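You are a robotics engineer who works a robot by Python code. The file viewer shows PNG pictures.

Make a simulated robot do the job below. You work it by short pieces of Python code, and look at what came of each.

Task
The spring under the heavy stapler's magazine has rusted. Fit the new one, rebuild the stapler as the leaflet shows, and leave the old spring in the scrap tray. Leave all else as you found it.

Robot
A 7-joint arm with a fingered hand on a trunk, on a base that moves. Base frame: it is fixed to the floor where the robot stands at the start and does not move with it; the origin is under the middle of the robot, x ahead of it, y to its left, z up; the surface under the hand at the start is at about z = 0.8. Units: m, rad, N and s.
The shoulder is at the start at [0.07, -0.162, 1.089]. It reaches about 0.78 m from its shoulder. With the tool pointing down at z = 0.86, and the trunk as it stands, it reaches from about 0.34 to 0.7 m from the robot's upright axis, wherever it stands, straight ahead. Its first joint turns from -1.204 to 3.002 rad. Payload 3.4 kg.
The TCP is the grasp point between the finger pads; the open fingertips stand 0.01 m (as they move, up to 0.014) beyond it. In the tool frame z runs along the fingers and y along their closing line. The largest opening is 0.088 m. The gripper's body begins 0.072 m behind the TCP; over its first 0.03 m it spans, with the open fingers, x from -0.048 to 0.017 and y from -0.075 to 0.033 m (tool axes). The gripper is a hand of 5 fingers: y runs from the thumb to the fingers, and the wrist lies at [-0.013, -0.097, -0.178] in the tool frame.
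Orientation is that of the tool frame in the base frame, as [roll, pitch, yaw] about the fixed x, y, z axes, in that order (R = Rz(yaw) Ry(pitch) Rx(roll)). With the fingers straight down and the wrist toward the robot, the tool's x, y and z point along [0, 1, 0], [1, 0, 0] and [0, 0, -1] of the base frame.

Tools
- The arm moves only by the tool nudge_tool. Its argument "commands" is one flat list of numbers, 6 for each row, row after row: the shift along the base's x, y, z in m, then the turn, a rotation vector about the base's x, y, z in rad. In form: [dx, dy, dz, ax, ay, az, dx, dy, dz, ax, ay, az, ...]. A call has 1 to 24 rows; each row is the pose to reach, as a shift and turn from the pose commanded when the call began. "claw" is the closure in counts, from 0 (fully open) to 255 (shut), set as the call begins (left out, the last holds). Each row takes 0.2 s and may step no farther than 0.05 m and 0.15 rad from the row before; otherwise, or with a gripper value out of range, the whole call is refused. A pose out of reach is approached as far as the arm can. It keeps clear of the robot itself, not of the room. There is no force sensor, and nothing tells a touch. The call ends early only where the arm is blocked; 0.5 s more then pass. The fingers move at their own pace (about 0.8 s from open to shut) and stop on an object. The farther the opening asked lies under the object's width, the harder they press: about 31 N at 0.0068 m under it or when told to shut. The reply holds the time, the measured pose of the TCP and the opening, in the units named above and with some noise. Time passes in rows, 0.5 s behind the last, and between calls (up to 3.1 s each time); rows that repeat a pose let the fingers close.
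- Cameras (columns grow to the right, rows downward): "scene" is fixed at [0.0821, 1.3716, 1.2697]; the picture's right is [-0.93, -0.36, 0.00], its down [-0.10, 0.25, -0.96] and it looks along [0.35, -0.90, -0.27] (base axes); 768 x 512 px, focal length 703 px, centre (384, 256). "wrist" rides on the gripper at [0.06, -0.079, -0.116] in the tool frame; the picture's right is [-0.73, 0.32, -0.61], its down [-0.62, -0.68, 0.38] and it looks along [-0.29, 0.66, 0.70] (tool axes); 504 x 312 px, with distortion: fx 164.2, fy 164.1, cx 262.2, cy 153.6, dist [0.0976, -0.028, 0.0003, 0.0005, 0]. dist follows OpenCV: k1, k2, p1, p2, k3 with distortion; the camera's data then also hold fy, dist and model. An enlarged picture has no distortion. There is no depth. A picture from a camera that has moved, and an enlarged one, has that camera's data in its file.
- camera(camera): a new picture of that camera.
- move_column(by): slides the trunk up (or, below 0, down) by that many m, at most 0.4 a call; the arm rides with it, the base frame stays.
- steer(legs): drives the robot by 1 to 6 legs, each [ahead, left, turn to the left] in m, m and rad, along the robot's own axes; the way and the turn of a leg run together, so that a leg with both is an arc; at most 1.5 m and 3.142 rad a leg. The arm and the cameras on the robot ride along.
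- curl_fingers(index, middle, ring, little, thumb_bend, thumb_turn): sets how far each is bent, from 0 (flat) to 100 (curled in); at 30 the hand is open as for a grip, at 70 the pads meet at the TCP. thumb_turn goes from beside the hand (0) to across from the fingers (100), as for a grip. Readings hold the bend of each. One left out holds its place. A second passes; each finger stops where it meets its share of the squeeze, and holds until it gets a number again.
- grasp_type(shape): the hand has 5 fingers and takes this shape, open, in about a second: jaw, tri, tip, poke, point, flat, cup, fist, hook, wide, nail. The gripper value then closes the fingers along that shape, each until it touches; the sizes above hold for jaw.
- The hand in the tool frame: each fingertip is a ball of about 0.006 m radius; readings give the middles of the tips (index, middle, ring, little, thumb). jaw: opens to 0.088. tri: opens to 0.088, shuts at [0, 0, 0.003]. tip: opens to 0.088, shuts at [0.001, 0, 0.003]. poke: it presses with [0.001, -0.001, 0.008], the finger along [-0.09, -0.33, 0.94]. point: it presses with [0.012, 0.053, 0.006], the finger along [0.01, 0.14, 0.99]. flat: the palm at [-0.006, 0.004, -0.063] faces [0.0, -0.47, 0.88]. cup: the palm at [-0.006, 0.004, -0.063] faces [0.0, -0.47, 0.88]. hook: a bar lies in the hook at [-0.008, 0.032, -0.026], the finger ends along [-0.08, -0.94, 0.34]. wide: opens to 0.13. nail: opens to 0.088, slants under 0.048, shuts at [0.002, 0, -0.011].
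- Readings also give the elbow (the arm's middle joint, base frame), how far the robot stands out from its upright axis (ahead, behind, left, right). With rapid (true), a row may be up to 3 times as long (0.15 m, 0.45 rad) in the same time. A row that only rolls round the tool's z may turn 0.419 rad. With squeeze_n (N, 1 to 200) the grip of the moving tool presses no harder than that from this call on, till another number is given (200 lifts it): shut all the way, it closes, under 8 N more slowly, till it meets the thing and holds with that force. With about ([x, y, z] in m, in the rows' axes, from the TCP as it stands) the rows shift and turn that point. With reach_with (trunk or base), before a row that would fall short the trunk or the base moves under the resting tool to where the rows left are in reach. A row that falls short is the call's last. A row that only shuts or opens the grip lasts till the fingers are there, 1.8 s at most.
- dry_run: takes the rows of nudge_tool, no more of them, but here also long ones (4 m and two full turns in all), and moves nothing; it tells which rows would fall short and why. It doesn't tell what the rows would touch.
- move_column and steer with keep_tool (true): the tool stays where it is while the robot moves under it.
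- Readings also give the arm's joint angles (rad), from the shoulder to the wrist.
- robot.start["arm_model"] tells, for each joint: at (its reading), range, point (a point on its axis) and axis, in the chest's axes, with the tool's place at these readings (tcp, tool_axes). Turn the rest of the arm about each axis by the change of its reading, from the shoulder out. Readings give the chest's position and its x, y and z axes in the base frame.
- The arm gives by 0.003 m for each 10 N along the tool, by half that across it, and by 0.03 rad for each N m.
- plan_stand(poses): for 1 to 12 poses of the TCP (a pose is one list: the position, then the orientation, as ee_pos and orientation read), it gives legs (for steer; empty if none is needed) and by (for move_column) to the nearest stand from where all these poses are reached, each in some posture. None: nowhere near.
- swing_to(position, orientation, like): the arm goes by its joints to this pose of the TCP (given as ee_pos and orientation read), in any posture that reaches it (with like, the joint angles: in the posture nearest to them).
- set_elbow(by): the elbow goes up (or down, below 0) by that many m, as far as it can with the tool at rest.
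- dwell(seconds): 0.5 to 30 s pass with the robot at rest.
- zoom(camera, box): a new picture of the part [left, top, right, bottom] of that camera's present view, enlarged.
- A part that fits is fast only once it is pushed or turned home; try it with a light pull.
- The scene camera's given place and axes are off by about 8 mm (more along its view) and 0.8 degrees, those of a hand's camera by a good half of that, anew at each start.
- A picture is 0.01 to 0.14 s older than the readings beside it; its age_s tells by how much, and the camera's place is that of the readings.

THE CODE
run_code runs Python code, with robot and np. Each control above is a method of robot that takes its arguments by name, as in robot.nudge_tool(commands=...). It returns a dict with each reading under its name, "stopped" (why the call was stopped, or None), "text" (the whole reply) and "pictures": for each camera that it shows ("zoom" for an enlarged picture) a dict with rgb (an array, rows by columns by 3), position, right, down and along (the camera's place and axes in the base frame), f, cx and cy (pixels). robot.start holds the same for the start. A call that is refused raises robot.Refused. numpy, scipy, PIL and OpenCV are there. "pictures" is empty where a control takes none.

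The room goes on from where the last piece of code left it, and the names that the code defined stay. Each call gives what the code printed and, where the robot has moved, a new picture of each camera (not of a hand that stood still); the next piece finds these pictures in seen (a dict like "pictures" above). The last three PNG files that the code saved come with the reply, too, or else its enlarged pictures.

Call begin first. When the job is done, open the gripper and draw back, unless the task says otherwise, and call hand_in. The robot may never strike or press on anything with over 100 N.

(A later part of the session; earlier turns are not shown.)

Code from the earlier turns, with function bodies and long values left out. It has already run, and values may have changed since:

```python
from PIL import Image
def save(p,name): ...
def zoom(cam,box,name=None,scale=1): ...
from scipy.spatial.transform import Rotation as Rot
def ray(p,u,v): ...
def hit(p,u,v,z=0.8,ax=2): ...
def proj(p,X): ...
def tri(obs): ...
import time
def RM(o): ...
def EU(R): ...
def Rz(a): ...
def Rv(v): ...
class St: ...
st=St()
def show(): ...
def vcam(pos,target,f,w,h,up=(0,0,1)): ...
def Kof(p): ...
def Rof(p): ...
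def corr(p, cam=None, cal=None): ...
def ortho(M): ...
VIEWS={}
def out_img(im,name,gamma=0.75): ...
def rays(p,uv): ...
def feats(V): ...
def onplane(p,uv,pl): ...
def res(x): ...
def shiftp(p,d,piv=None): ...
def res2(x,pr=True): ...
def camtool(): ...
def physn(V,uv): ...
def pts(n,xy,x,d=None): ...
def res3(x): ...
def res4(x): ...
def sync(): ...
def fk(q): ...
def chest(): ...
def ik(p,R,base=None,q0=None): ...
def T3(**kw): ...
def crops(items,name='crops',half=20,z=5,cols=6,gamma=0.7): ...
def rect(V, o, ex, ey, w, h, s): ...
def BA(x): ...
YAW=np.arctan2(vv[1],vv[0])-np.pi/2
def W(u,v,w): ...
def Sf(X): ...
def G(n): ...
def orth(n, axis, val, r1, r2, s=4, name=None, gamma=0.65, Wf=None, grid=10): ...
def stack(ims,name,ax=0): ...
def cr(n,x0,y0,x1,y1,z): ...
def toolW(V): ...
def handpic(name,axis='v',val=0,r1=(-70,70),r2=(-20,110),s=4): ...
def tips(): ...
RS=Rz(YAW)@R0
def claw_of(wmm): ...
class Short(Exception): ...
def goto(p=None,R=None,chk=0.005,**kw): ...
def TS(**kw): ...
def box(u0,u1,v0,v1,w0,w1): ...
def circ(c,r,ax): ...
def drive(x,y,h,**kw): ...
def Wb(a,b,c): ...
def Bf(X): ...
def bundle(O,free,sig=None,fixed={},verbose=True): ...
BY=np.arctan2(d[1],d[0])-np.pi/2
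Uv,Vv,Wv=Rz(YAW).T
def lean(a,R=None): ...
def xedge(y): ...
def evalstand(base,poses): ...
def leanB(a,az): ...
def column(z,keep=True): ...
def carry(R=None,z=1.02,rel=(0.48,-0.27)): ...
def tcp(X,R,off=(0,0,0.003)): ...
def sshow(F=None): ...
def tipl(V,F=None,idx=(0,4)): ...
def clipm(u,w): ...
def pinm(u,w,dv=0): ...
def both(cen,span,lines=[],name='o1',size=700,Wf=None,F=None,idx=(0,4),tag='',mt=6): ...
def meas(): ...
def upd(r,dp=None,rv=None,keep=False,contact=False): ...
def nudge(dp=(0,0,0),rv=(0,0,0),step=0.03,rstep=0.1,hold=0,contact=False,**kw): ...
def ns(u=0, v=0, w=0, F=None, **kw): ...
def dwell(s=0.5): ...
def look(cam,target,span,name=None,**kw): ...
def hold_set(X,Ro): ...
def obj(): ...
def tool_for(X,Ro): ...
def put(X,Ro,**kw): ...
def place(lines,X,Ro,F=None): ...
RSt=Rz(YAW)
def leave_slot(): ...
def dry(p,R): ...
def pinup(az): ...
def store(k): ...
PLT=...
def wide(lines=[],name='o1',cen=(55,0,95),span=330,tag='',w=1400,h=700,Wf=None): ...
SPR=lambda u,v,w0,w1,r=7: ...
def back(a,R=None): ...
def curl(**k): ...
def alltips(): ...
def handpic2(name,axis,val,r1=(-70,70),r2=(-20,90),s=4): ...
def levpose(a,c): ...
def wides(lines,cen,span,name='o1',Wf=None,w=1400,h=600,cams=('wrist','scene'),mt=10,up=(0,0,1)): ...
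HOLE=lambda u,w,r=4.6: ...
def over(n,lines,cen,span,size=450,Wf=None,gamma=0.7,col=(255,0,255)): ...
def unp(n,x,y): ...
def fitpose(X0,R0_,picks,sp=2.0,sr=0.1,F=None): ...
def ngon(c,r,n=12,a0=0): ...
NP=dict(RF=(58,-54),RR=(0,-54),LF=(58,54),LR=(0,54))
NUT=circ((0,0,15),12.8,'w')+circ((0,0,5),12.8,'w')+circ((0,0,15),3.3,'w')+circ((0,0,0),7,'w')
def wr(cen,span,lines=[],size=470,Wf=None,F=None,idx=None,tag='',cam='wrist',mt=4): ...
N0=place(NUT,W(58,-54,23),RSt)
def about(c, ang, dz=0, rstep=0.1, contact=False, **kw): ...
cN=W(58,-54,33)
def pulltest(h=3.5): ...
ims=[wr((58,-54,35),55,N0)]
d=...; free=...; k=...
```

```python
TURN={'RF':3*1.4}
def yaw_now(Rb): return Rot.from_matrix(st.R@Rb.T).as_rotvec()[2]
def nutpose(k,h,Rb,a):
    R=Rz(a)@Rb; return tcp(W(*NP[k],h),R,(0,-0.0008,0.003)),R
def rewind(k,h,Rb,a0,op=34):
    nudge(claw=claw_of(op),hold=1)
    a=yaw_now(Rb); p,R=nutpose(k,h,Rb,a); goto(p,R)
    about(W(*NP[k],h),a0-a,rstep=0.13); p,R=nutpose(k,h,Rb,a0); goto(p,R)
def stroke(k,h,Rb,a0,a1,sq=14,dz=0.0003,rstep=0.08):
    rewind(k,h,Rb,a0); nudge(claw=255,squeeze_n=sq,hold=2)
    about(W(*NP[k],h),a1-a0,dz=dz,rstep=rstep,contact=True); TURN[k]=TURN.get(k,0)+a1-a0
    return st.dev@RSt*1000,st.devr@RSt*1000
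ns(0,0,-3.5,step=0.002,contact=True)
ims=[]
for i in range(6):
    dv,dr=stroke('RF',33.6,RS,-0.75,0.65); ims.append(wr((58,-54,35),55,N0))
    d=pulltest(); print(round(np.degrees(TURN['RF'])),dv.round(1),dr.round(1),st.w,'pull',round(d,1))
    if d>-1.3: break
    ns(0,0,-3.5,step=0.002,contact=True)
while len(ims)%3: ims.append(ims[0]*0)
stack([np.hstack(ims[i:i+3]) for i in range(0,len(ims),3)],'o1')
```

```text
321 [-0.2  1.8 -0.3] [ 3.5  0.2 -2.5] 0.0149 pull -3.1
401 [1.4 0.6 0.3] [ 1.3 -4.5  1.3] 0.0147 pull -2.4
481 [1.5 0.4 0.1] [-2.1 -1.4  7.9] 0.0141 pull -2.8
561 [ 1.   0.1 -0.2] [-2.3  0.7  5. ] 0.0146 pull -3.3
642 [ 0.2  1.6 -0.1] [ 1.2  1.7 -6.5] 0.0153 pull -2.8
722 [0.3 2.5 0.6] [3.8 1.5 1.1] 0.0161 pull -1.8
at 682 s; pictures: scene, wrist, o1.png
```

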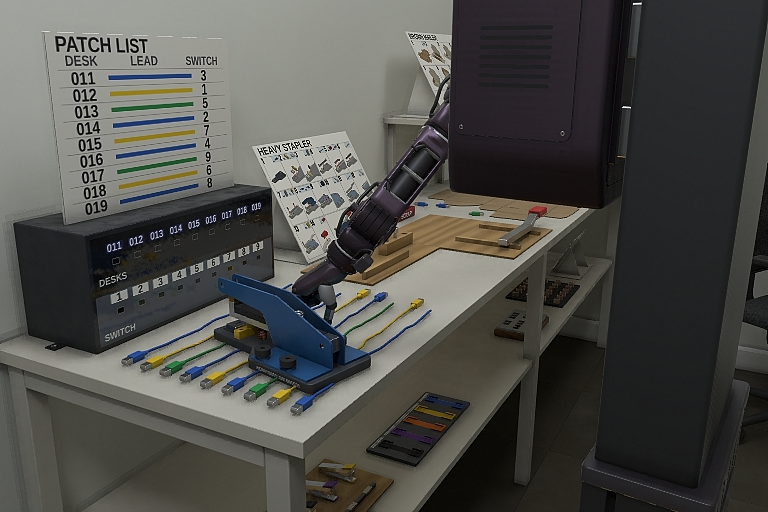

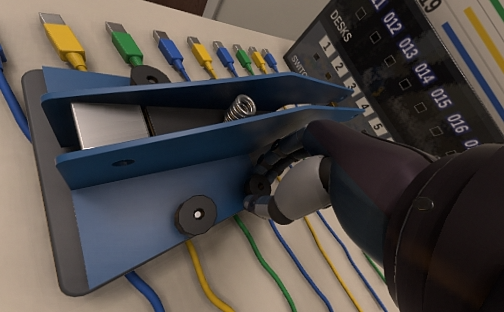

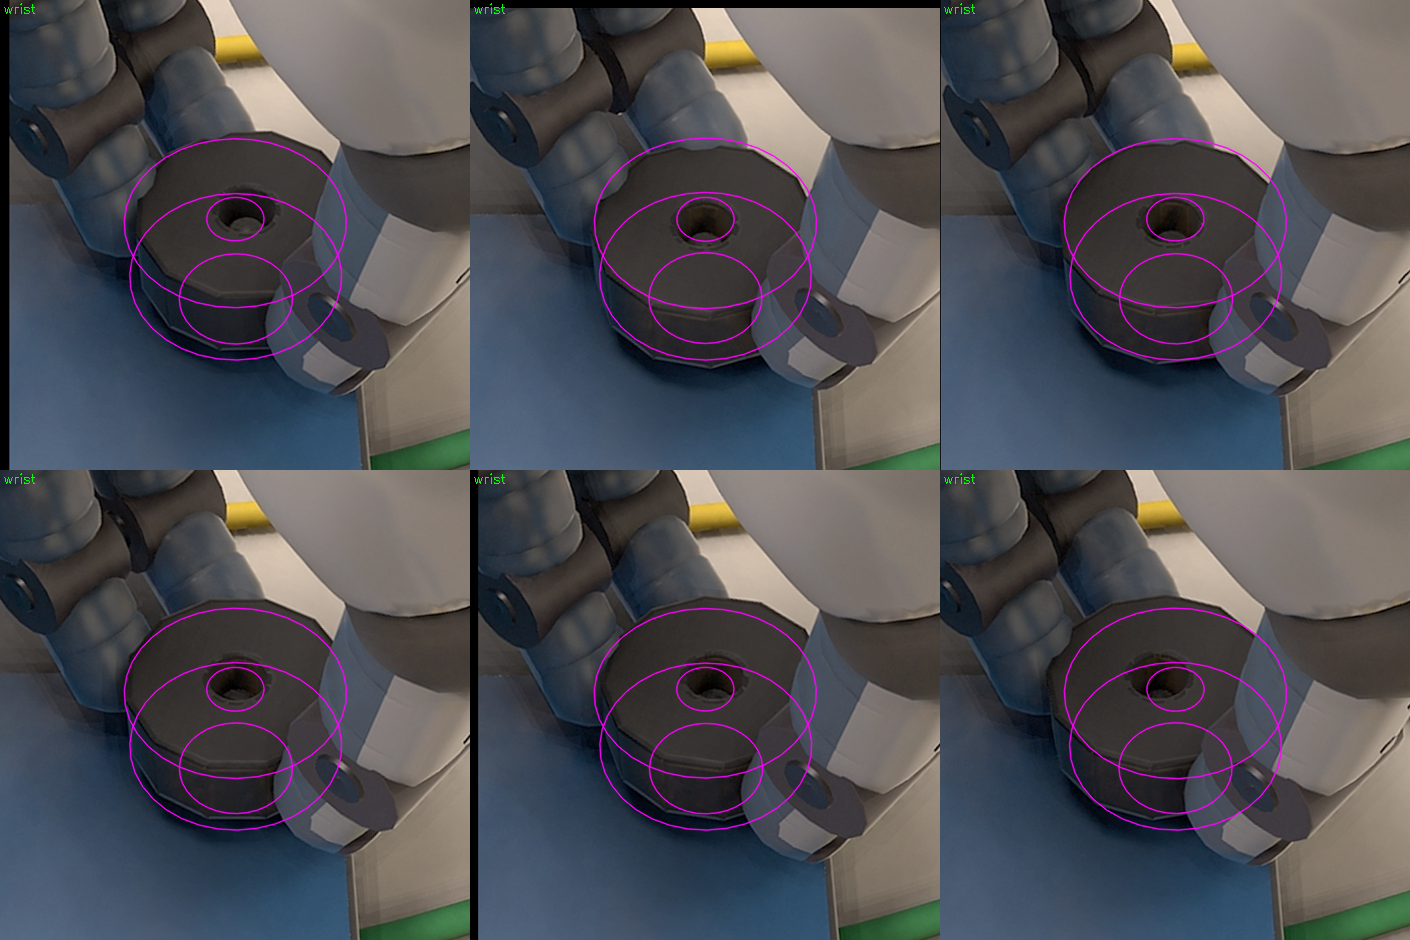

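```python
ims=[]; t0=time.time()
for i in range(6):
    dv,dr=stroke('RF',35,RS,-0.75,0.65)
    d=pulltest(); print(round(np.degrees(TURN['RF'])),dv.round(1),dr.round(1),st.w,'pull',round(d,1))
    ims.append(wr((58,-54,35),55,N0))
    if d-dv[2]>-1.3: break
    ns(0,0,-3.5,step=0.002,contact=True)
while len(ims)%3: ims.append(ims[0]*0)
stack([np.hstack(ims[i:i+3]) for i in range(0,len(ims),3)],'o1'); print(time.time()-t0)
```

```text
802 [ 0.9  1.3 -0.3] [ 4.9 -5.1  6.8] 0.0143 pull -3.4
882 [-0.4  1.8  0.4] [-3.7 -5.6 -2.9] 0.0163 pull -1.9
963 [-0.1  0.9 -0.4] [ 0.  -3.4 -2.8] 0.0141 pull -3.9
1043 [-0.9  2.6  1.1] [ 0.5 -2.4  2.4] 0.0147 pull -1.8
1123 [-0.1 -1.  -0.2] [ 2.8 -5.1  1.3] 0.0153 pull -3.0
1203 [0.4 1.1 1.2] [ 2.4 -1.   6.6] 0.0145 pull -1.5
180.438627243042
at 758 s; pictures: scene, wrist, o1.png
```

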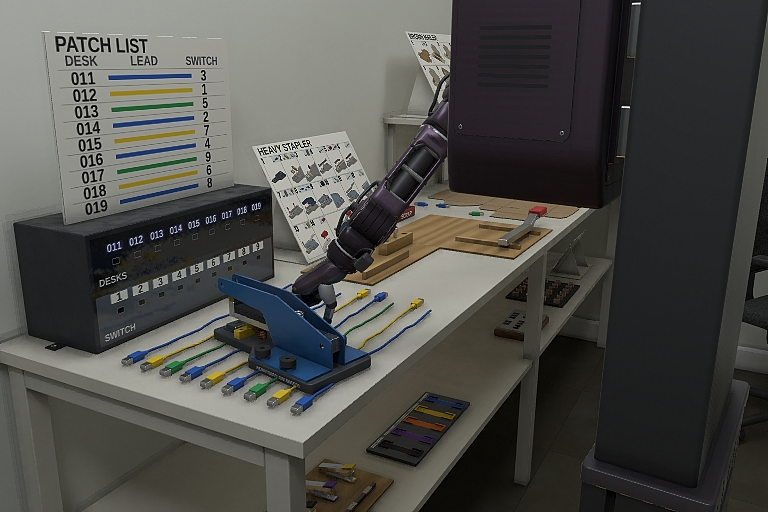

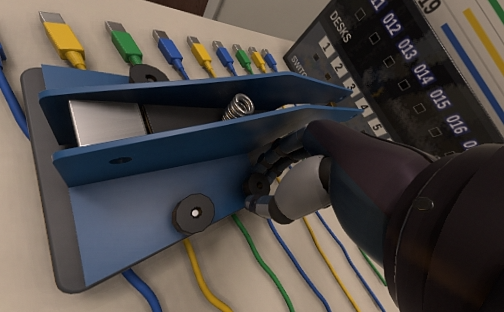

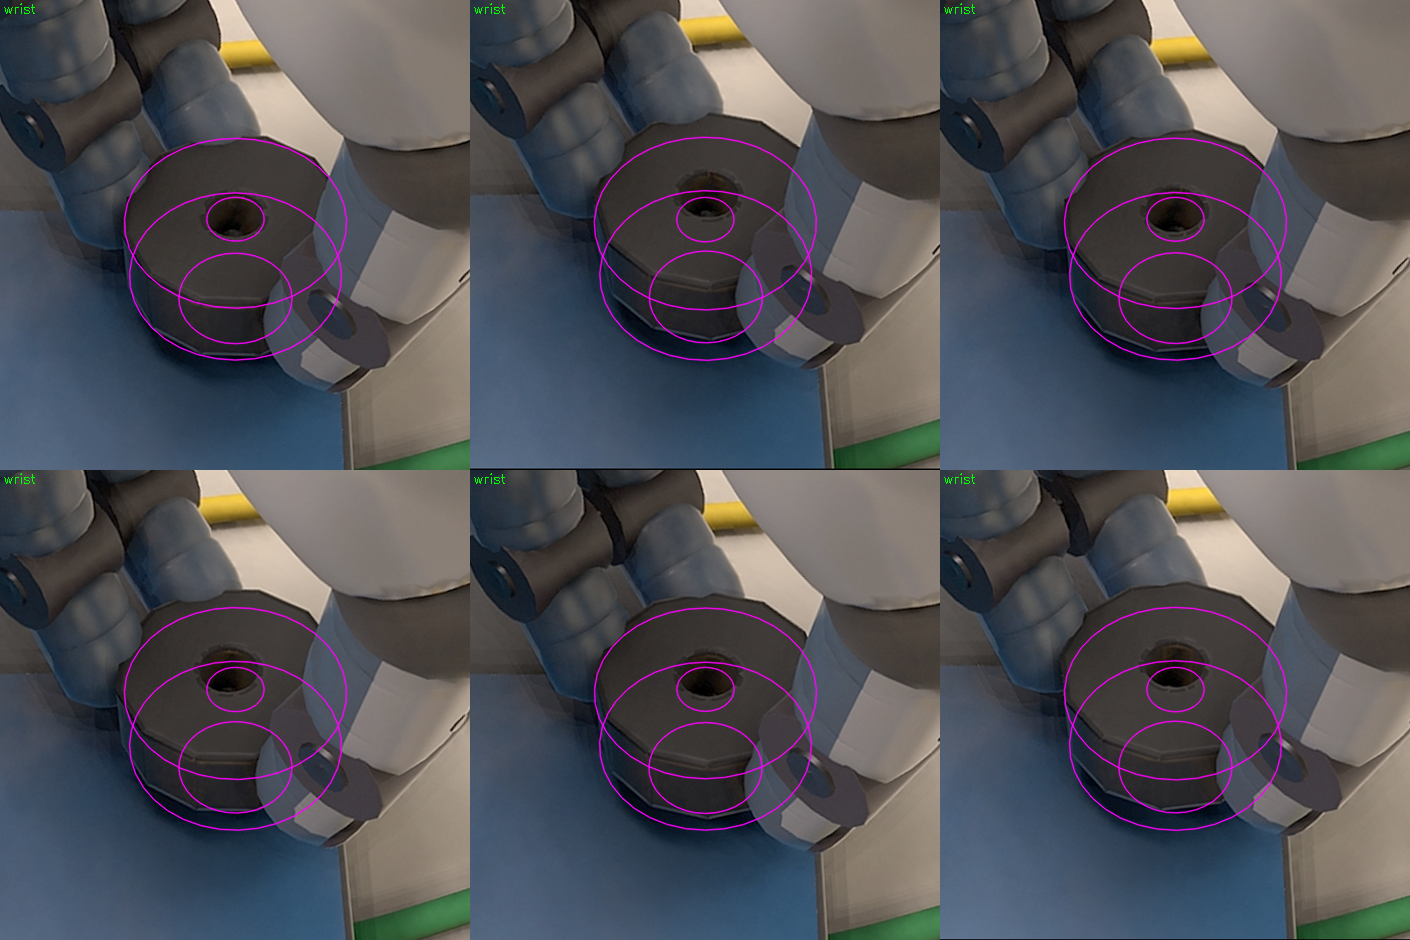

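```python
nudge(claw=claw_of(36),hold=1); about(cN,-0.45); ns(0,0,30,step=0.01)
def nutlines(k,hs): return sum([circ((*NP[k],38+h),12.8,'w') for h in hs],[])+circ((*NP[k],23),7,'w')
ims=[wr((58,-54,37),55,place(NUT,W(58,-54,23+3.3),RSt))]
ns(0,-10,30,step=0.015)
upd(robot.grasp_type(shape='poke'),keep=True); alltips()
Rk=Rz(0.2)@lean(-0.25)
PK=np.array(st.r['fingertips'][0]); print(PK)
goto(tcp(W(58,-63,60),Rk,PK),Rk); sshow()
ims.append(wr((58,-56,48),70,place(NUT,W(58,-54,23+3.3),RSt),idx=(0,)))
ims.append(wr((58,-56,80),130,[],idx=(0,1,4),cam='scene'))
stack(ims,'o1',1)
```

```text
[[1.5, 3.0, 3.7], [-7.8, -2.4, -37.9], [-21.0, -6.6, -43.0], [-32.0, -6.6, -47.3], [9.5, 0.3, -31.7]] [68.0, 91.0, 92.0, 92.0, 100.0, 92.0]
[0.0015 0.003  0.0037]
tcp [ 55.7 -66.3  62.5] idx [ 54.9 -63.6  61.2] mid [ 56.4 -84.4  98.4] th [ 53.4 -71.1  98. ] w 0.0 q [ 1.19  0.96 -2.02  1.76  0.2  -0.49  1.78]
at 766 s; pictures: scene, wrist, o1.png
```

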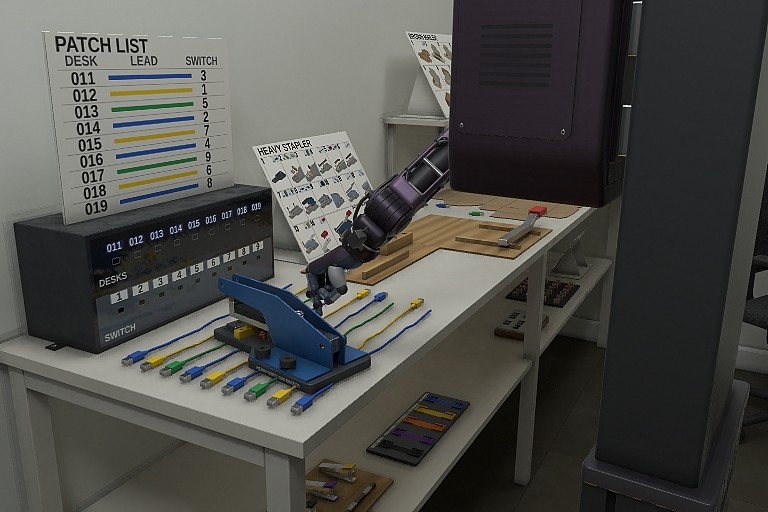

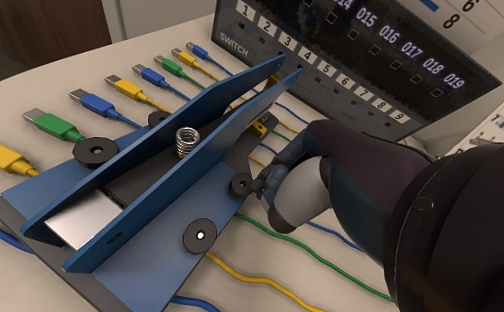

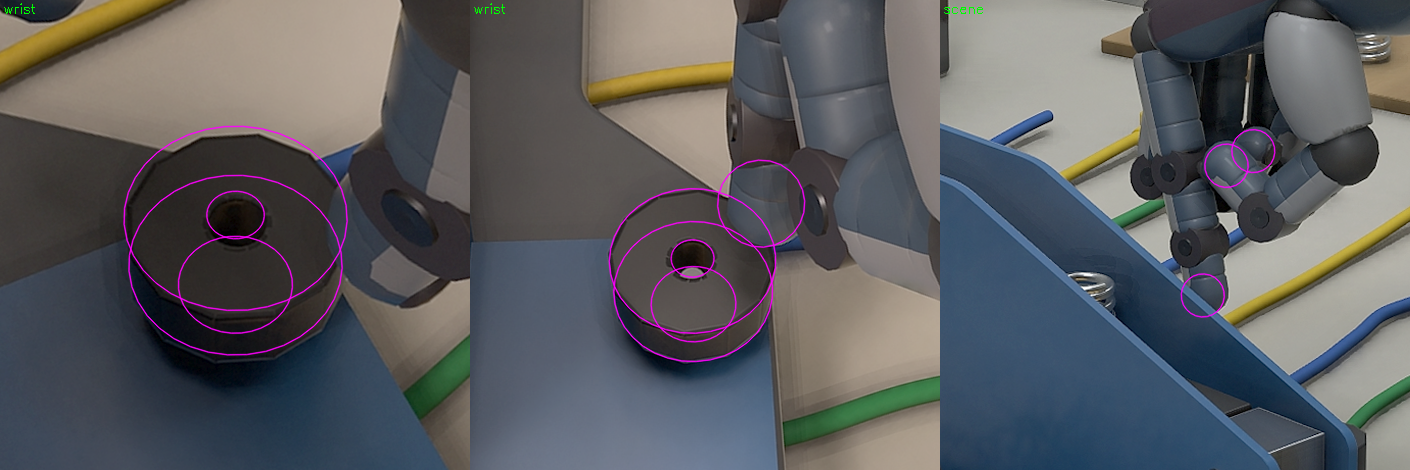

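```python
Rk=Rz(0.2)@Rv(Uv*0.2)@Rv(Vv*-0.35)@RS
goto(tcp(W(58,-63,62),Rk,PK),Rk); dwell(0.5)
PK=np.array(st.r['fingertips'][0]); print(PK)
def crank(turns,r=8.8,ph=-np.pi/2,pitch=1.0,n=12):
    # circle the fingertip about the nut; it starts at phase ph (stapler axes); turns>0 unscrews
    N=int(round(abs(turns)*n)); done=0; out=[]
    P=lambda i: RSt@np.array([r*np.cos(ph+2*np.pi*turns*i/N),r*np.sin(ph+2*np.pi*turns*i/N),pitch*turns*i/N])/1000
    while done<N:
        m=min(24,N-done); rows=[]
        for i in range(done+1,done+m+1): rows+=list(P(i)-P(done))+[0,0,0]
        upd(robot.nudge_tool(commands=[float(x) for x in rows]),P(done+m)-P(done),None,contact=True); done+=m
        out.append((st.dev@RSt*1000).round(1))
        if st.r.get('stopped'): break
    return out
goto(tcp(W(58,-62.8,41+6+2),Rk,PK),Rk,step=0.004); sshow()
for i in range(3):
    ns(0,0,-1.7,contact=True,step=0.001); print(st.dev@RSt*1000,(np.array(st.r['fingertips'][0])*1000).round(1))
ims=[wr((58,-56,42),55,place(NUT,W(58,-54,23+3.3),RSt),idx=(0,))]
print(crank(0.5)); ims.append(wr((58,-56,42),55,place(NUT,W(58,-54,23+3.8),RSt),idx=(0,)))
print(crank(1.5,ph=np.pi/2)); print((np.array(st.r['fingertips'][0])*1000).round(1))
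ims.append(wr((58,-56,42),55,place(NUT,W(58,-54,23+5.3),RSt),idx=(0,)))
stack(ims,'o1',1)
```

```text
[ 0.0024 -0.0002  0.002 ]
tcp [ 58.5 -65.9  50.7] idx [ 58.4 -63.1  49.3] mid [ 45.7 -84.4  84.2] th [ 44.1 -70.8  83.2] w 0.0 q [ 0.82  0.97 -1.75  1.78 -0.51 -0.74  2.15]
[-1.0843 -0.6616  1.2993] [ 2.4 -0.2  2. ]
[-1.0449  0.1311 -0.4811] [ 2.4 -0.2  2. ]
[-0.5767 -1.0801  0.6074] [ 2.4 -0.2  2. ]
[array([-0.2, -0.4,  1.6])]
[array([-0.7,  0.6,  1.6])]
[2.2 1.1 2.9]
at 777 s; pictures: scene, wrist, o1.png
```

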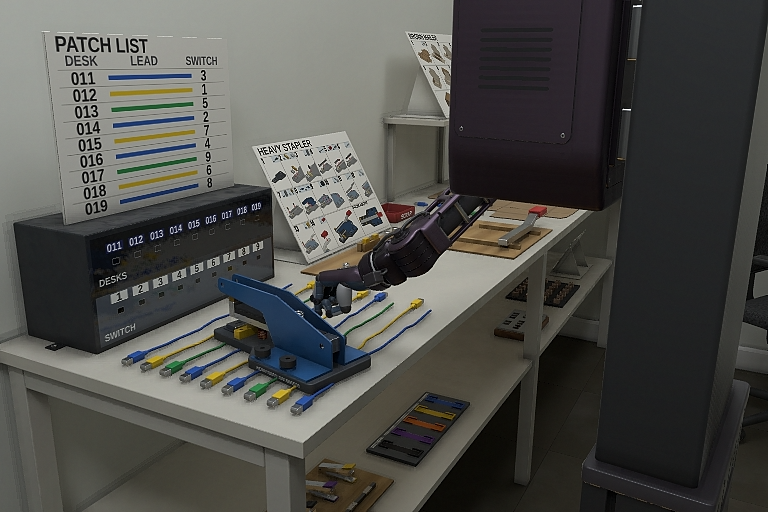

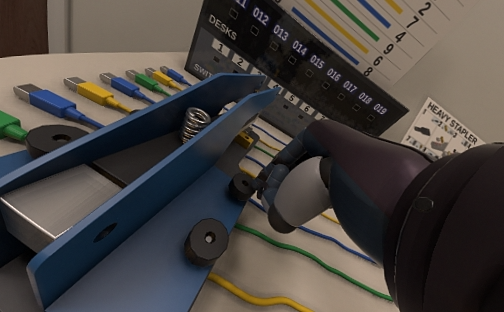

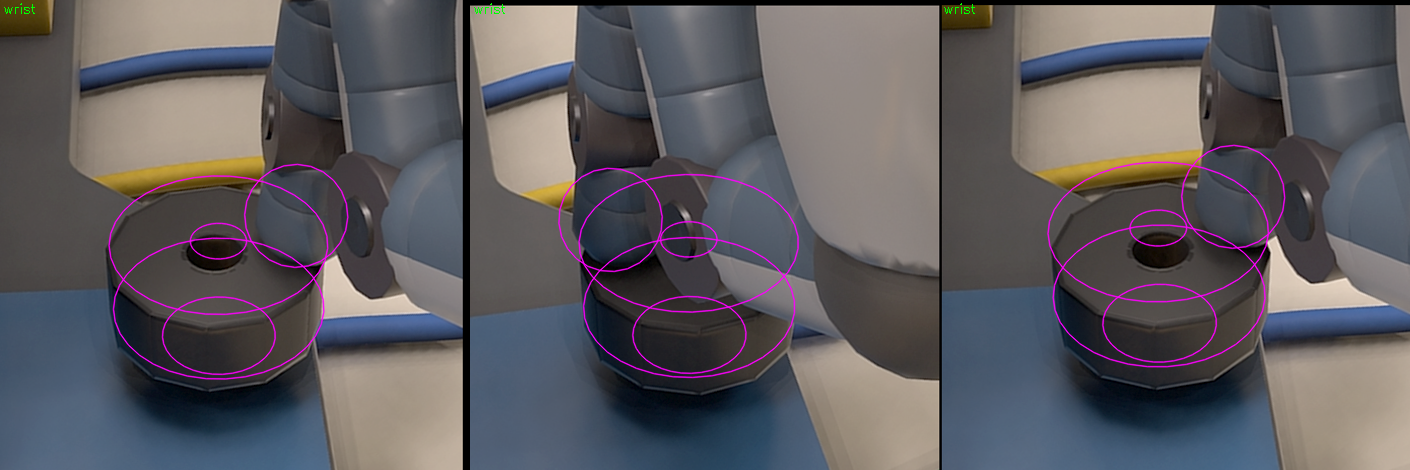

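```python
ns(0,1.0,-1.0,contact=True)
ims=[wr((58,-54,42),36,[])]
ph=-np.pi/2
for i in range(5):
    print(crank(0.035,r=8.3,ph=ph,n=60)); ph+=0.035*2*np.pi; ims.append(wr((58,-54,42),36,[]))
stack([np.hstack(ims[i:i+3]) for i in range(0,len(ims),3)],'o1')
```

```text
[array([ 0.2, -0.5,  0.1])]
[array([-1.3, -0.6,  0. ])]
[array([-0.7, -0.3,  0.6])]
[array([-0.4,  0.1,  0.8])]
[array([-0.6, -0.7,  0.7])]
at 782 s; pictures: scene, wrist, o1.png
```

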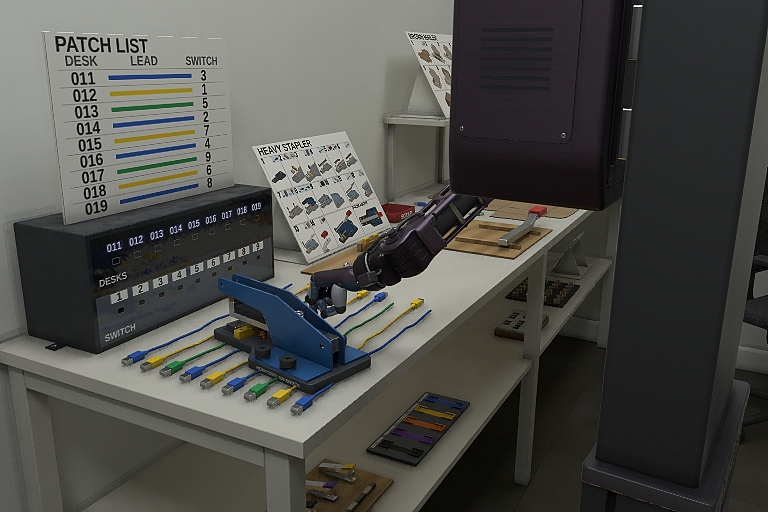

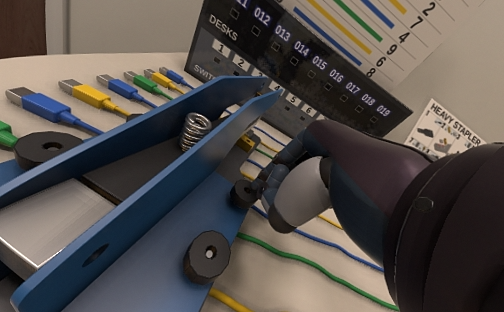

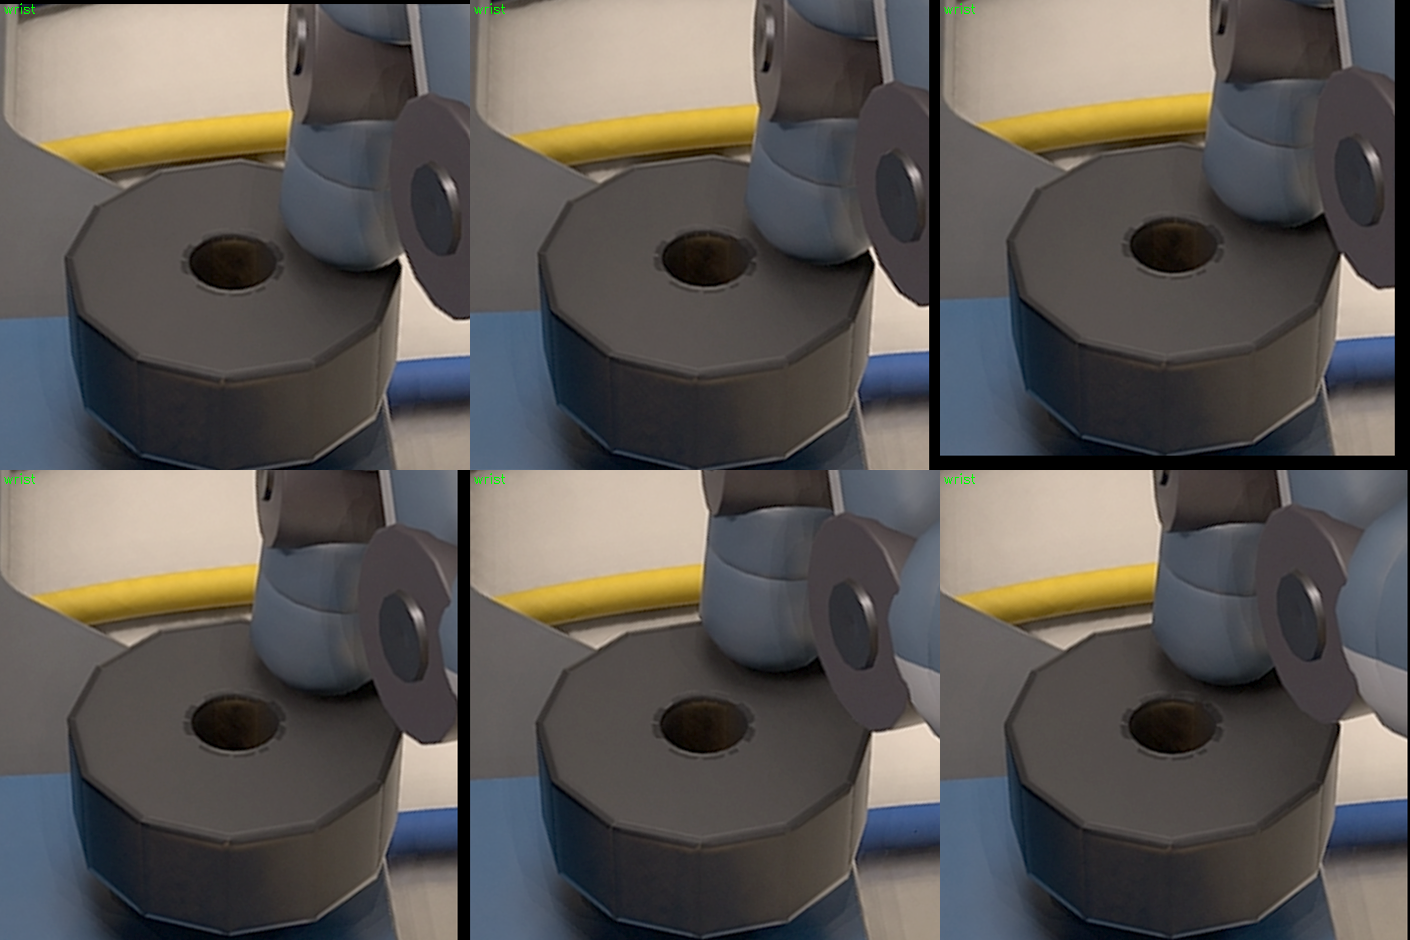

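```python
ns(0,0,-2.5,contact=True,step=0.001); print(st.dev@RSt*1000); sshow()
ims=[wr((58,-54,42),36,[])]
for i in range(5):
    print(crank(0.035,r=8.3,ph=ph,n=60),(np.array(st.r['fingertips'][0])*1000).round(1)); ph+=0.035*2*np.pi; ims.append(wr((58,-54,42),36,[]))
stack([np.hstack(ims[i:i+3]) for i in range(0,len(ims),3)],'o1')
```

```text
[ 1.2963 -1.1601  3.1649]
tcp [ 65.9 -60.4  44.3] idx [ 63.7 -57.2  42.7] mid [ 53.1 -78.8  77.7] th [ 51.5 -65.3  76.8] w 0.0 q [ 0.82  0.94 -1.74  1.74 -0.52 -0.73  2.17]
[array([ 1.4, -2.6,  3.4])] [ 3.7 -4.6  1.1]
[array([-0. ,  0.4,  3.5])] [ 3.  -5.8  0.3]
[array([-1.7, -0.5,  3.8])] [ 2.7 -5.3  0.5]
[array([-1.1,  0.2,  2.6])] [ 1.3 -1.6  2. ]
[array([-0.8,  0.2,  1.4])] [0.7 2.7 2.7]
at 788 s; pictures: scene, wrist, o1.png
```

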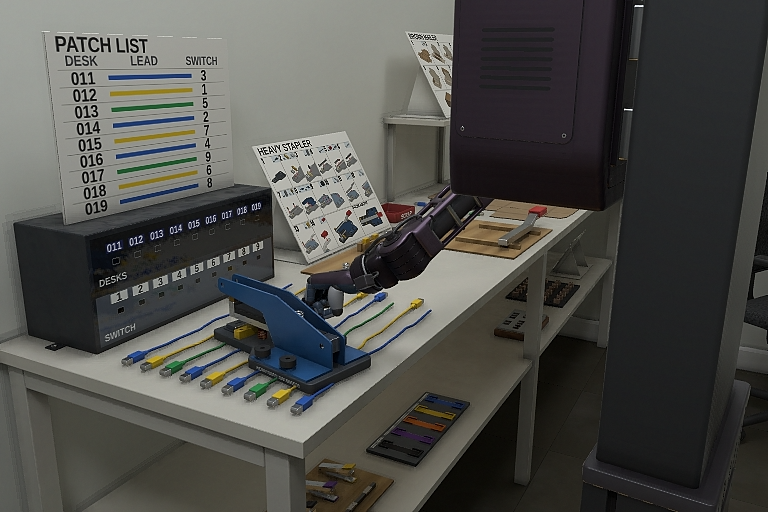

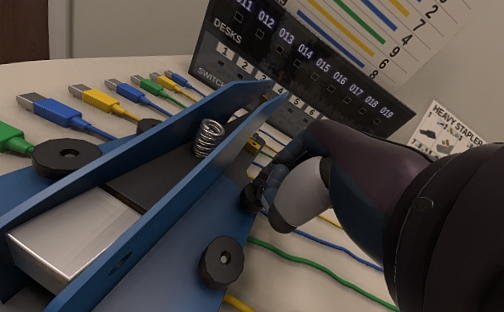

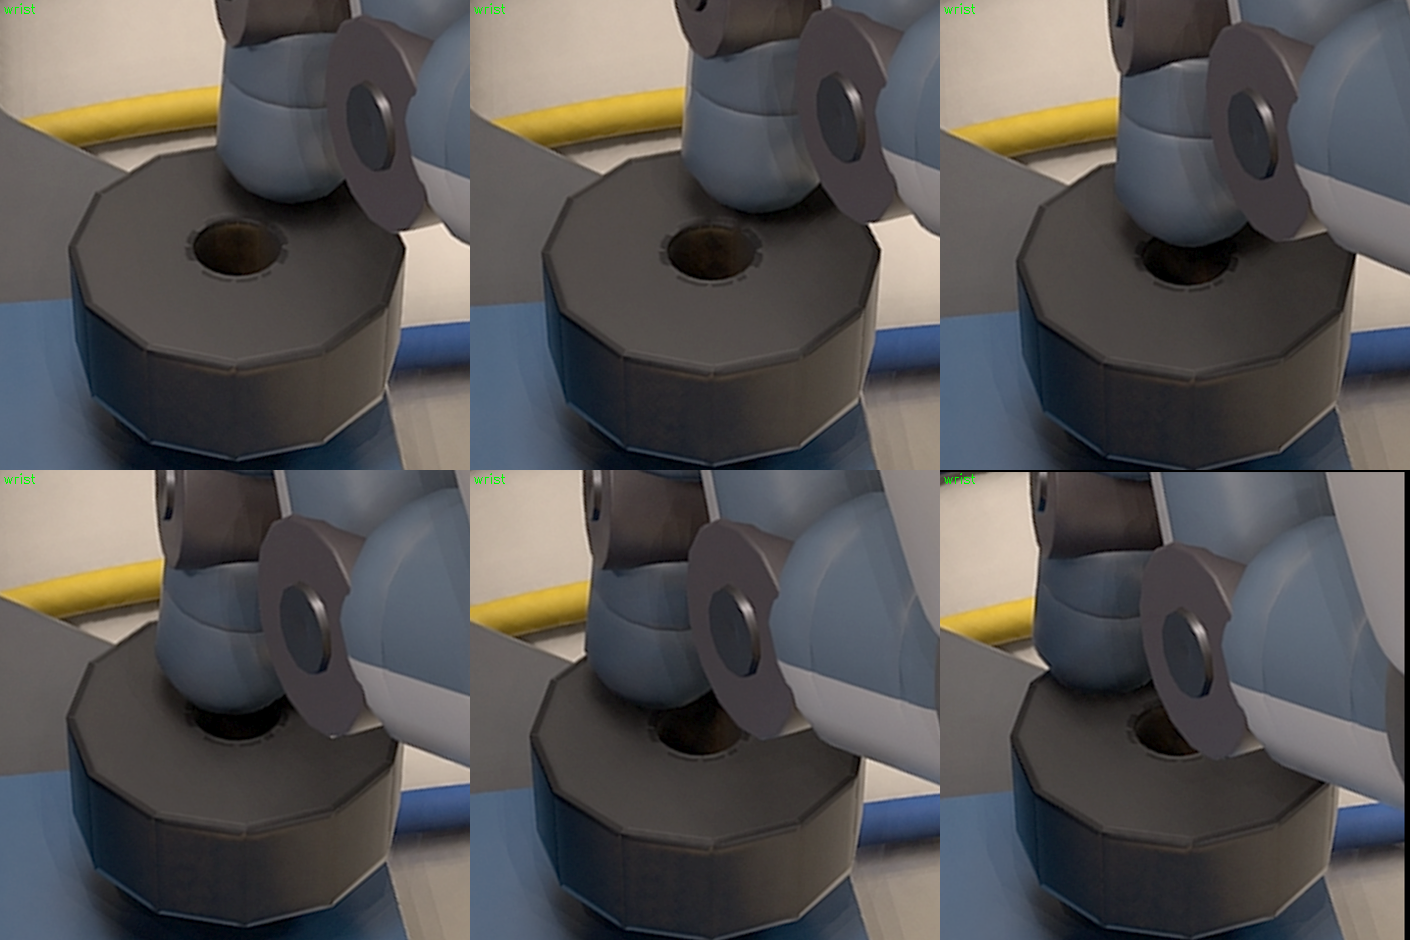

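```python
ns(0,0,3,contact=True); ns(0,-10,40,step=0.015); goto(W(58,-62,95),RS)
upd(robot.grasp_type(shape='tri'),keep=True); nudge(claw=claw_of(36))
goto(nutpose('RF',60,RS,0)[0],RS); goto(nutpose('RF',36.3,RS,0)[0],RS,step=0.005); sshow()
def arc(c,ang,dz=0,pre=0,post=0,rstep=0.14,**kw):
    n=max(1,int(np.ceil(abs(ang)/rstep))); r0=st.p-c; rows=[0]*6*pre
    for i in range(1,n+1):
        d=Rz(ang*i/n)@r0-r0+[0,0,dz*i/n]; rows+=list(d)+[0,0,ang*i/n]
    rows+=rows[-6:]*post
    return upd(robot.nudge_tool(commands=[float(x) for x in rows],**kw),d,np.array([0,0,ang]),contact=True)
def strokes(k,n,span,sq=14,op=34,verbose=True):
    # the hand stands open at the start of a stroke; it ends shut at the end of the last one
    c=W(*NP[k],33); D=[]
    for i in range(n):
        if i: 
            r=arc(c,-span,pre=2,claw=claw_of(op))
            if r.get('stopped') or np.linalg.norm(st.dev)>0.004: print('rewind?',st.dev@RSt*1000); return False
        r=arc(c,span,dz=span/2/np.pi*0.001,pre=4,claw=255,squeeze_n=sq); TURN[k]=TURN.get(k,0)+span
        D.append(np.r_[st.dev@RSt*1000,st.devr[2]*1000,st.w*1000])
        if r.get('stopped') or np.linalg.norm(st.dev)>0.0045 or st.w<0.011: print('stroke?',D[-1]); return False
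    if verbose: print(k,'turns',round(TURN[k]/2/np.pi,2),np.round(D,1).tolist())
    return True
about(cN,-0.78); p,R=nutpose('RF',36.3,RS,-0.78); goto(p,R); t0=time.time()
strokes('RF',4,1.43); print(time.time()-t0)
d0=st.dev[2]*1000; d=pulltest(); print('pull',d0,d)
stack([wr((58,-54,37),55,place(NUT,W(58,-54,23+TURN['RF']/2/np.pi),RSt))],'o1')
```

```text
tcp [ 59.1 -53.6  39.1] idx [ 83.2 -46.2  36.6] mid [ 83.5 -60.6  36.1] th [ 34.3 -54.   37.2] w 36.2 q [ 1.06  0.8  -1.87  1.75  0.26 -1.    1.74]
RF turns 4.25 [[0.5, 0.9, 0.3, 4.8, 18.0], [0.4, 0.7, -0.2, 6.7, 16.5], [1.5, -0.3, -0.8, 9.4, 17.5], [1.3, 0.7, -0.2, 3.5, 16.2]]
49.06114435195923
pull -0.20640337206401238 -0.5864220639730799
at 828 s; pictures: scene, wrist, o1.png
```

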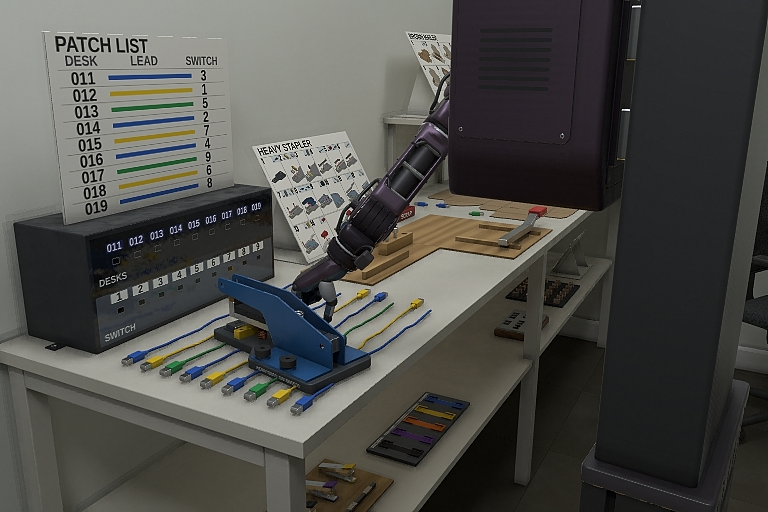

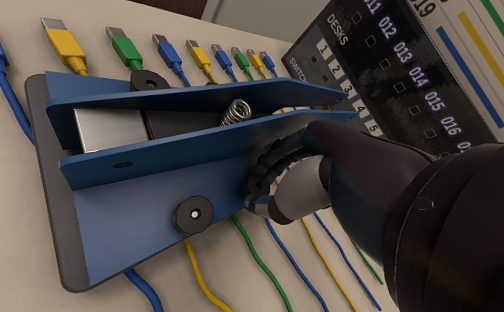

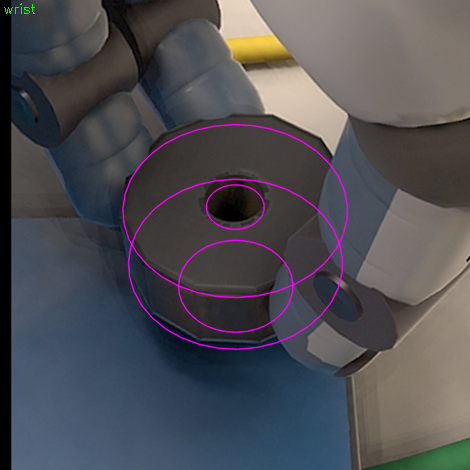

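```python
import inspect
show()
```

```text
t 827.8 p [0.5597 0.3891 0.8439] rpy [3.138, -0.001, 1.87] w 0.0158 q [ 1.337  0.813 -2.255  1.674  0.155 -0.382  1.506] base [0.1305, 0.6572, -0.203] chest z 1.2868
at 828 s; pictures: none, as the robot has not moved
```

```python
for i in range(4):
    ns(0,0,2.5,contact=True); print(np.round(st.dev@RSt*1000,1), st.w)
print(Sf(st.p))
both((58,-54,36),110,name='o1')
```

```text
[-0.1  0.5 -0. ] 0.0158
[0.6 0.6 0.2] 0.016
[0.2 0.2 0.4] 0.0161
[ 0.3  0.4 -0.2] 0.0158
[ 58.065  -53.2624  53.9097]
at 831 s; pictures: scene, wrist, o1.png
```

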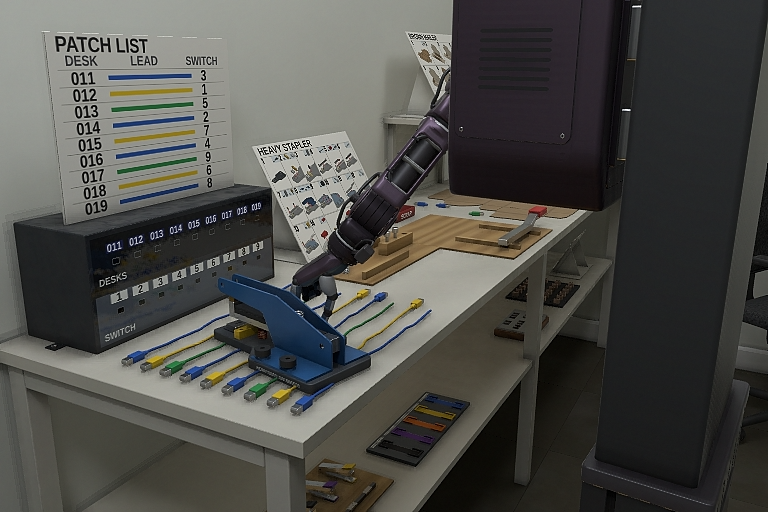

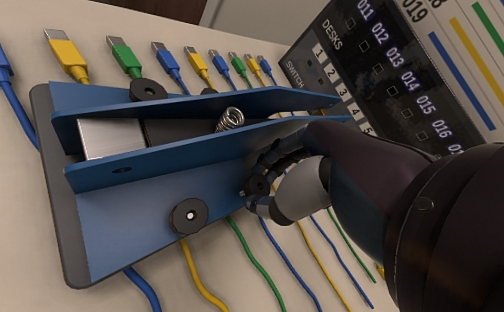

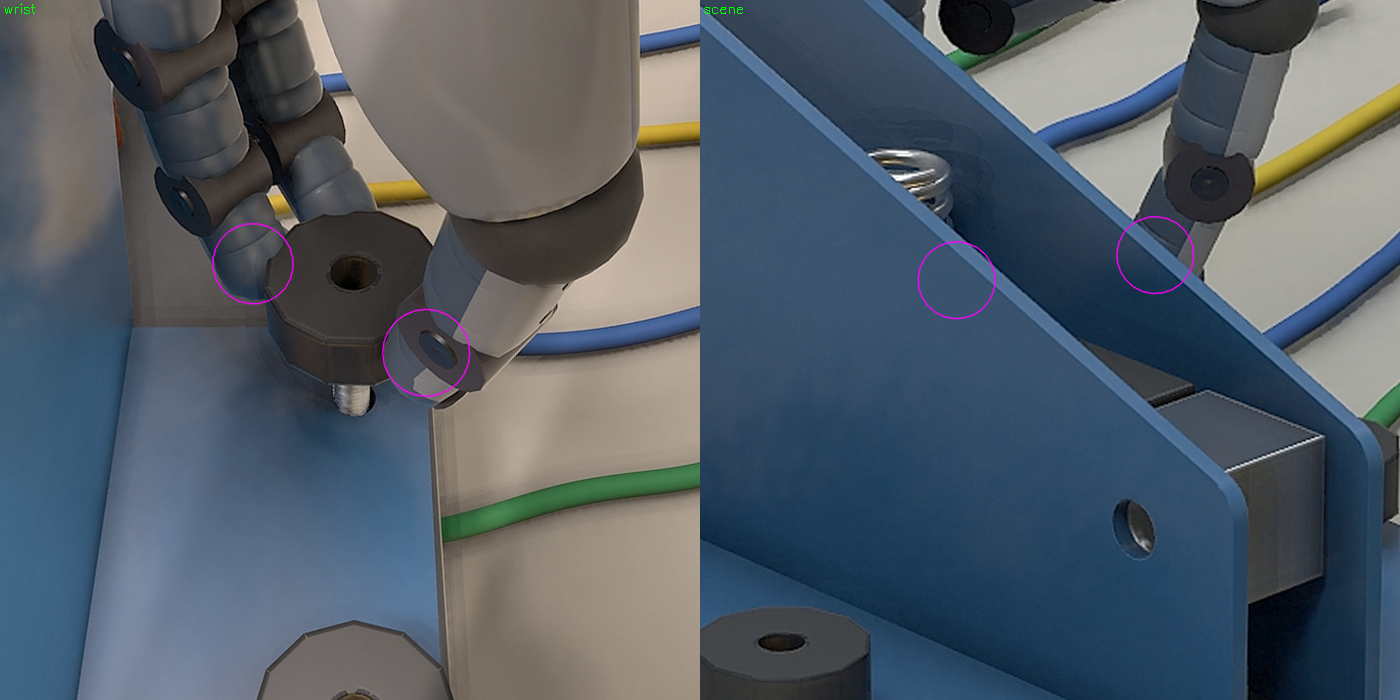

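```python
print(list(VIEWS.keys())); print(NUT if len(str(NUT))<600 else str(NUT)[:600]); print(PLT)
print('BY',BY,'YAW',YAW, W(0,0,0), Wb(0,0,0))
for a,b in [(98,224),(-87,224),(-87,-124),(98,-124)]: print(a,b,Wb(a,b,6.5),Sf(Wb(a,b,6.5)))
print(st.r['text'])
```

```text
['b0', 'L1', 'L2', 'L3', 'L4', 'L5', 'L6', 'S1', 'S2', 'S3', 'SC1', 'S4', 'SCL', 'h_tip190', 'h_tip245', 'h_tri190', 'g_tip190', 'g_tip245', 'g_tri190', 'C1', 'C2', 'B1', 'B2', 'B3', 'SCB', 'wrist', 'scene', 'T_clipF_w', 'T_clipF_s', 'wrist_cF18', 'scene_cF18', 'wrist_cR0', 'scene_cR0', 'wrist_cR16', 'scene_cR16', 'wrist_pF0', 'scene_pF0', 'wrist_pFout', 'scene_pFout', 'wrist_pFst', 'scene_pFst', 'sw_lev0', 'sw', 'hx', 'wristW', 'sceneW', 'S5', 'wrist_pR0', 'scene_pR0', 'wrist_pRout', 'scene_pRout', 'wrist_pRst', 'scene_pRst']
[[(np.float64(12.8), np.float64(0.0), np.float64(15.0)), (np.float64(12.605539238556263), np.float64(2.2226966741367082), np.float64(15.0)), (np.float64(12.02806554605963), np.float64(4.37785783456856), np.float64(15.0)), (np.float64(11.085125168440817), np.float64(6.3999999999999995), np.float64(15.0)), (np.float64(9.80536887192292), np.float64(8.227681403987702), np.float64(15.0)), (np.float64(8.227681403987704), np.float64(9.80536887192292), np.float64(15.0)), (np.float64(6.400000000000002), np.float64(11.085125168440815), np.float64(15.0)), (np.float64(4.3778578345685615), np.float64(12.02
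[[(-52, -15.5, 23), (-52, -15.5, 66), (65, -15.5, 110), (212, -15.5, 110), (216, -15.5, 105), (216, -15.5, 88), (210, -15.5, 85), (104, -15.5, 75), (73, -15.5, 20)], [(-52, 15.5, 23), (-52, 15.5, 66), (65, 15.5, 110), (212, 15.5, 110), (216, 15.5, 105), (216, 15.5, 88), (210, 15.5, 85), (104, 15.5, 75), (73, 15.5, 20)]]
BY -0.13802702123806188 YAW -0.35174296576649255 [0.5235 0.4591 0.8   ] [ 0.6449 -0.1903  0.8   ]
98 224 [0.7727 0.0181 0.8065] [ 385.9306 -328.1346    6.5   ]
-87 224 [0.5895 0.0435 0.8065] [ 205.1394 -367.3717    6.5   ]
-87 -124 [ 0.5416 -0.3012  0.8065] [ 278.9477 -707.4546    6.5   ]
98 -124 [ 0.7249 -0.3266  0.8065] [ 459.7389 -668.2174    6.5   ]
time_s: 830.8
ee_pos: [0.5599, 0.3892, 0.8536]
orientation: [3.135, -0.001, 1.87]
grip_width: 0.0158
shape: tri
bend: [63.0, 64.0, 100.0, 100.0, 60.0, 100.0]
fingertips: [[0.0075, 0.013, 0.0038], [-0.0076, 0.0128, 0.004], [-0.0208, -0.004, -0.0548], [-0.031, -0.0039, -0.0587], [-0.0009, -0.017, 0.001]]
joint angles: [1.374, 0.826, -2.272, 1.705, 0.182, -0.389, 1.492]
elbow: [0.336, 0.2353, 1.2278]
joints allow a turn about the tool's z of: [2.793, -2.269]
trunk travel left (down, up): [-0.775, 0.165]
robot x, y, heading: [0.1305, 0.6572, -0.203]
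stands out: [0.521, 0.261, 0.261, 0.453]
chest position: [0.1302, 0.6551, 1.2868]
chest axes: [[0.9797, -0.2006, -0.0007], [0.2006, 0.9797, 0.0018], [0.0004, -0.0019, 1.0]]
at 831 s; pictures: none, as the robot has not moved
```

```python
for k in ['B1','B2','B3','SCB','S1','S2','S3','S4','S5','L1']:
    V=VIEWS[k]; print(k,V['rgb'].shape,Bf(G(k)['position']).round(0),np.round(G(k)['along'],2))
```

```text
B1 (900, 1300, 3) [-110.   78.  292.] [ 0.36 -0.07 -0.93]
B2 (900, 1200, 3) [-67. -90. 281.] [ 0.36  0.14 -0.92]
B3 (900, 1200, 3) [-218. -247.  342.] [ 0.29 -0.18 -0.94]
SCB (600, 1500, 3) [-777. 1462.  470.] [ 0.29 -0.92 -0.26]
S1 (900, 1300, 3) [-242.  597.  382.] [ 0.24  0.02 -0.97]
S2 (900, 1300, 3) [-163.  407.  320.] [ 0.18  0.59 -0.78]
S3 (900, 1300, 3) [-171.  814.  303.] [ 0.04 -0.62 -0.78]
S4 (1000, 1200, 3) [-216.  708.  381.] [ 0.12 -0.23 -0.97]
S5 (600, 1500, 3) [-166.  602.  331.] [ 0.13  0.01 -0.99]
L1 (1000, 1400, 3) [-114.  -94.  322.] [ 0.9  -0.08 -0.44]
at 831 s; pictures: none, as the robot has not moved
```

```python
a=orth('B1','w',6.5,(-150,200),(-150,330),s=2,Wf=Wb,grid=20)
b=orth('B3','w',6.5,(-300,250),(-480,0),s=2,Wf=Wb,grid=20)
stack([a,b],'o1',1)
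orth('S1','w',0,(-150,400),(-380,220),s=1.6,name='o2',grid=50)
Image.fromarray(VIEWS['L1']['rgb']).save('o3.png')
```

```text
at 831 s; pictures: o1.png, o2.png, o3.png
```

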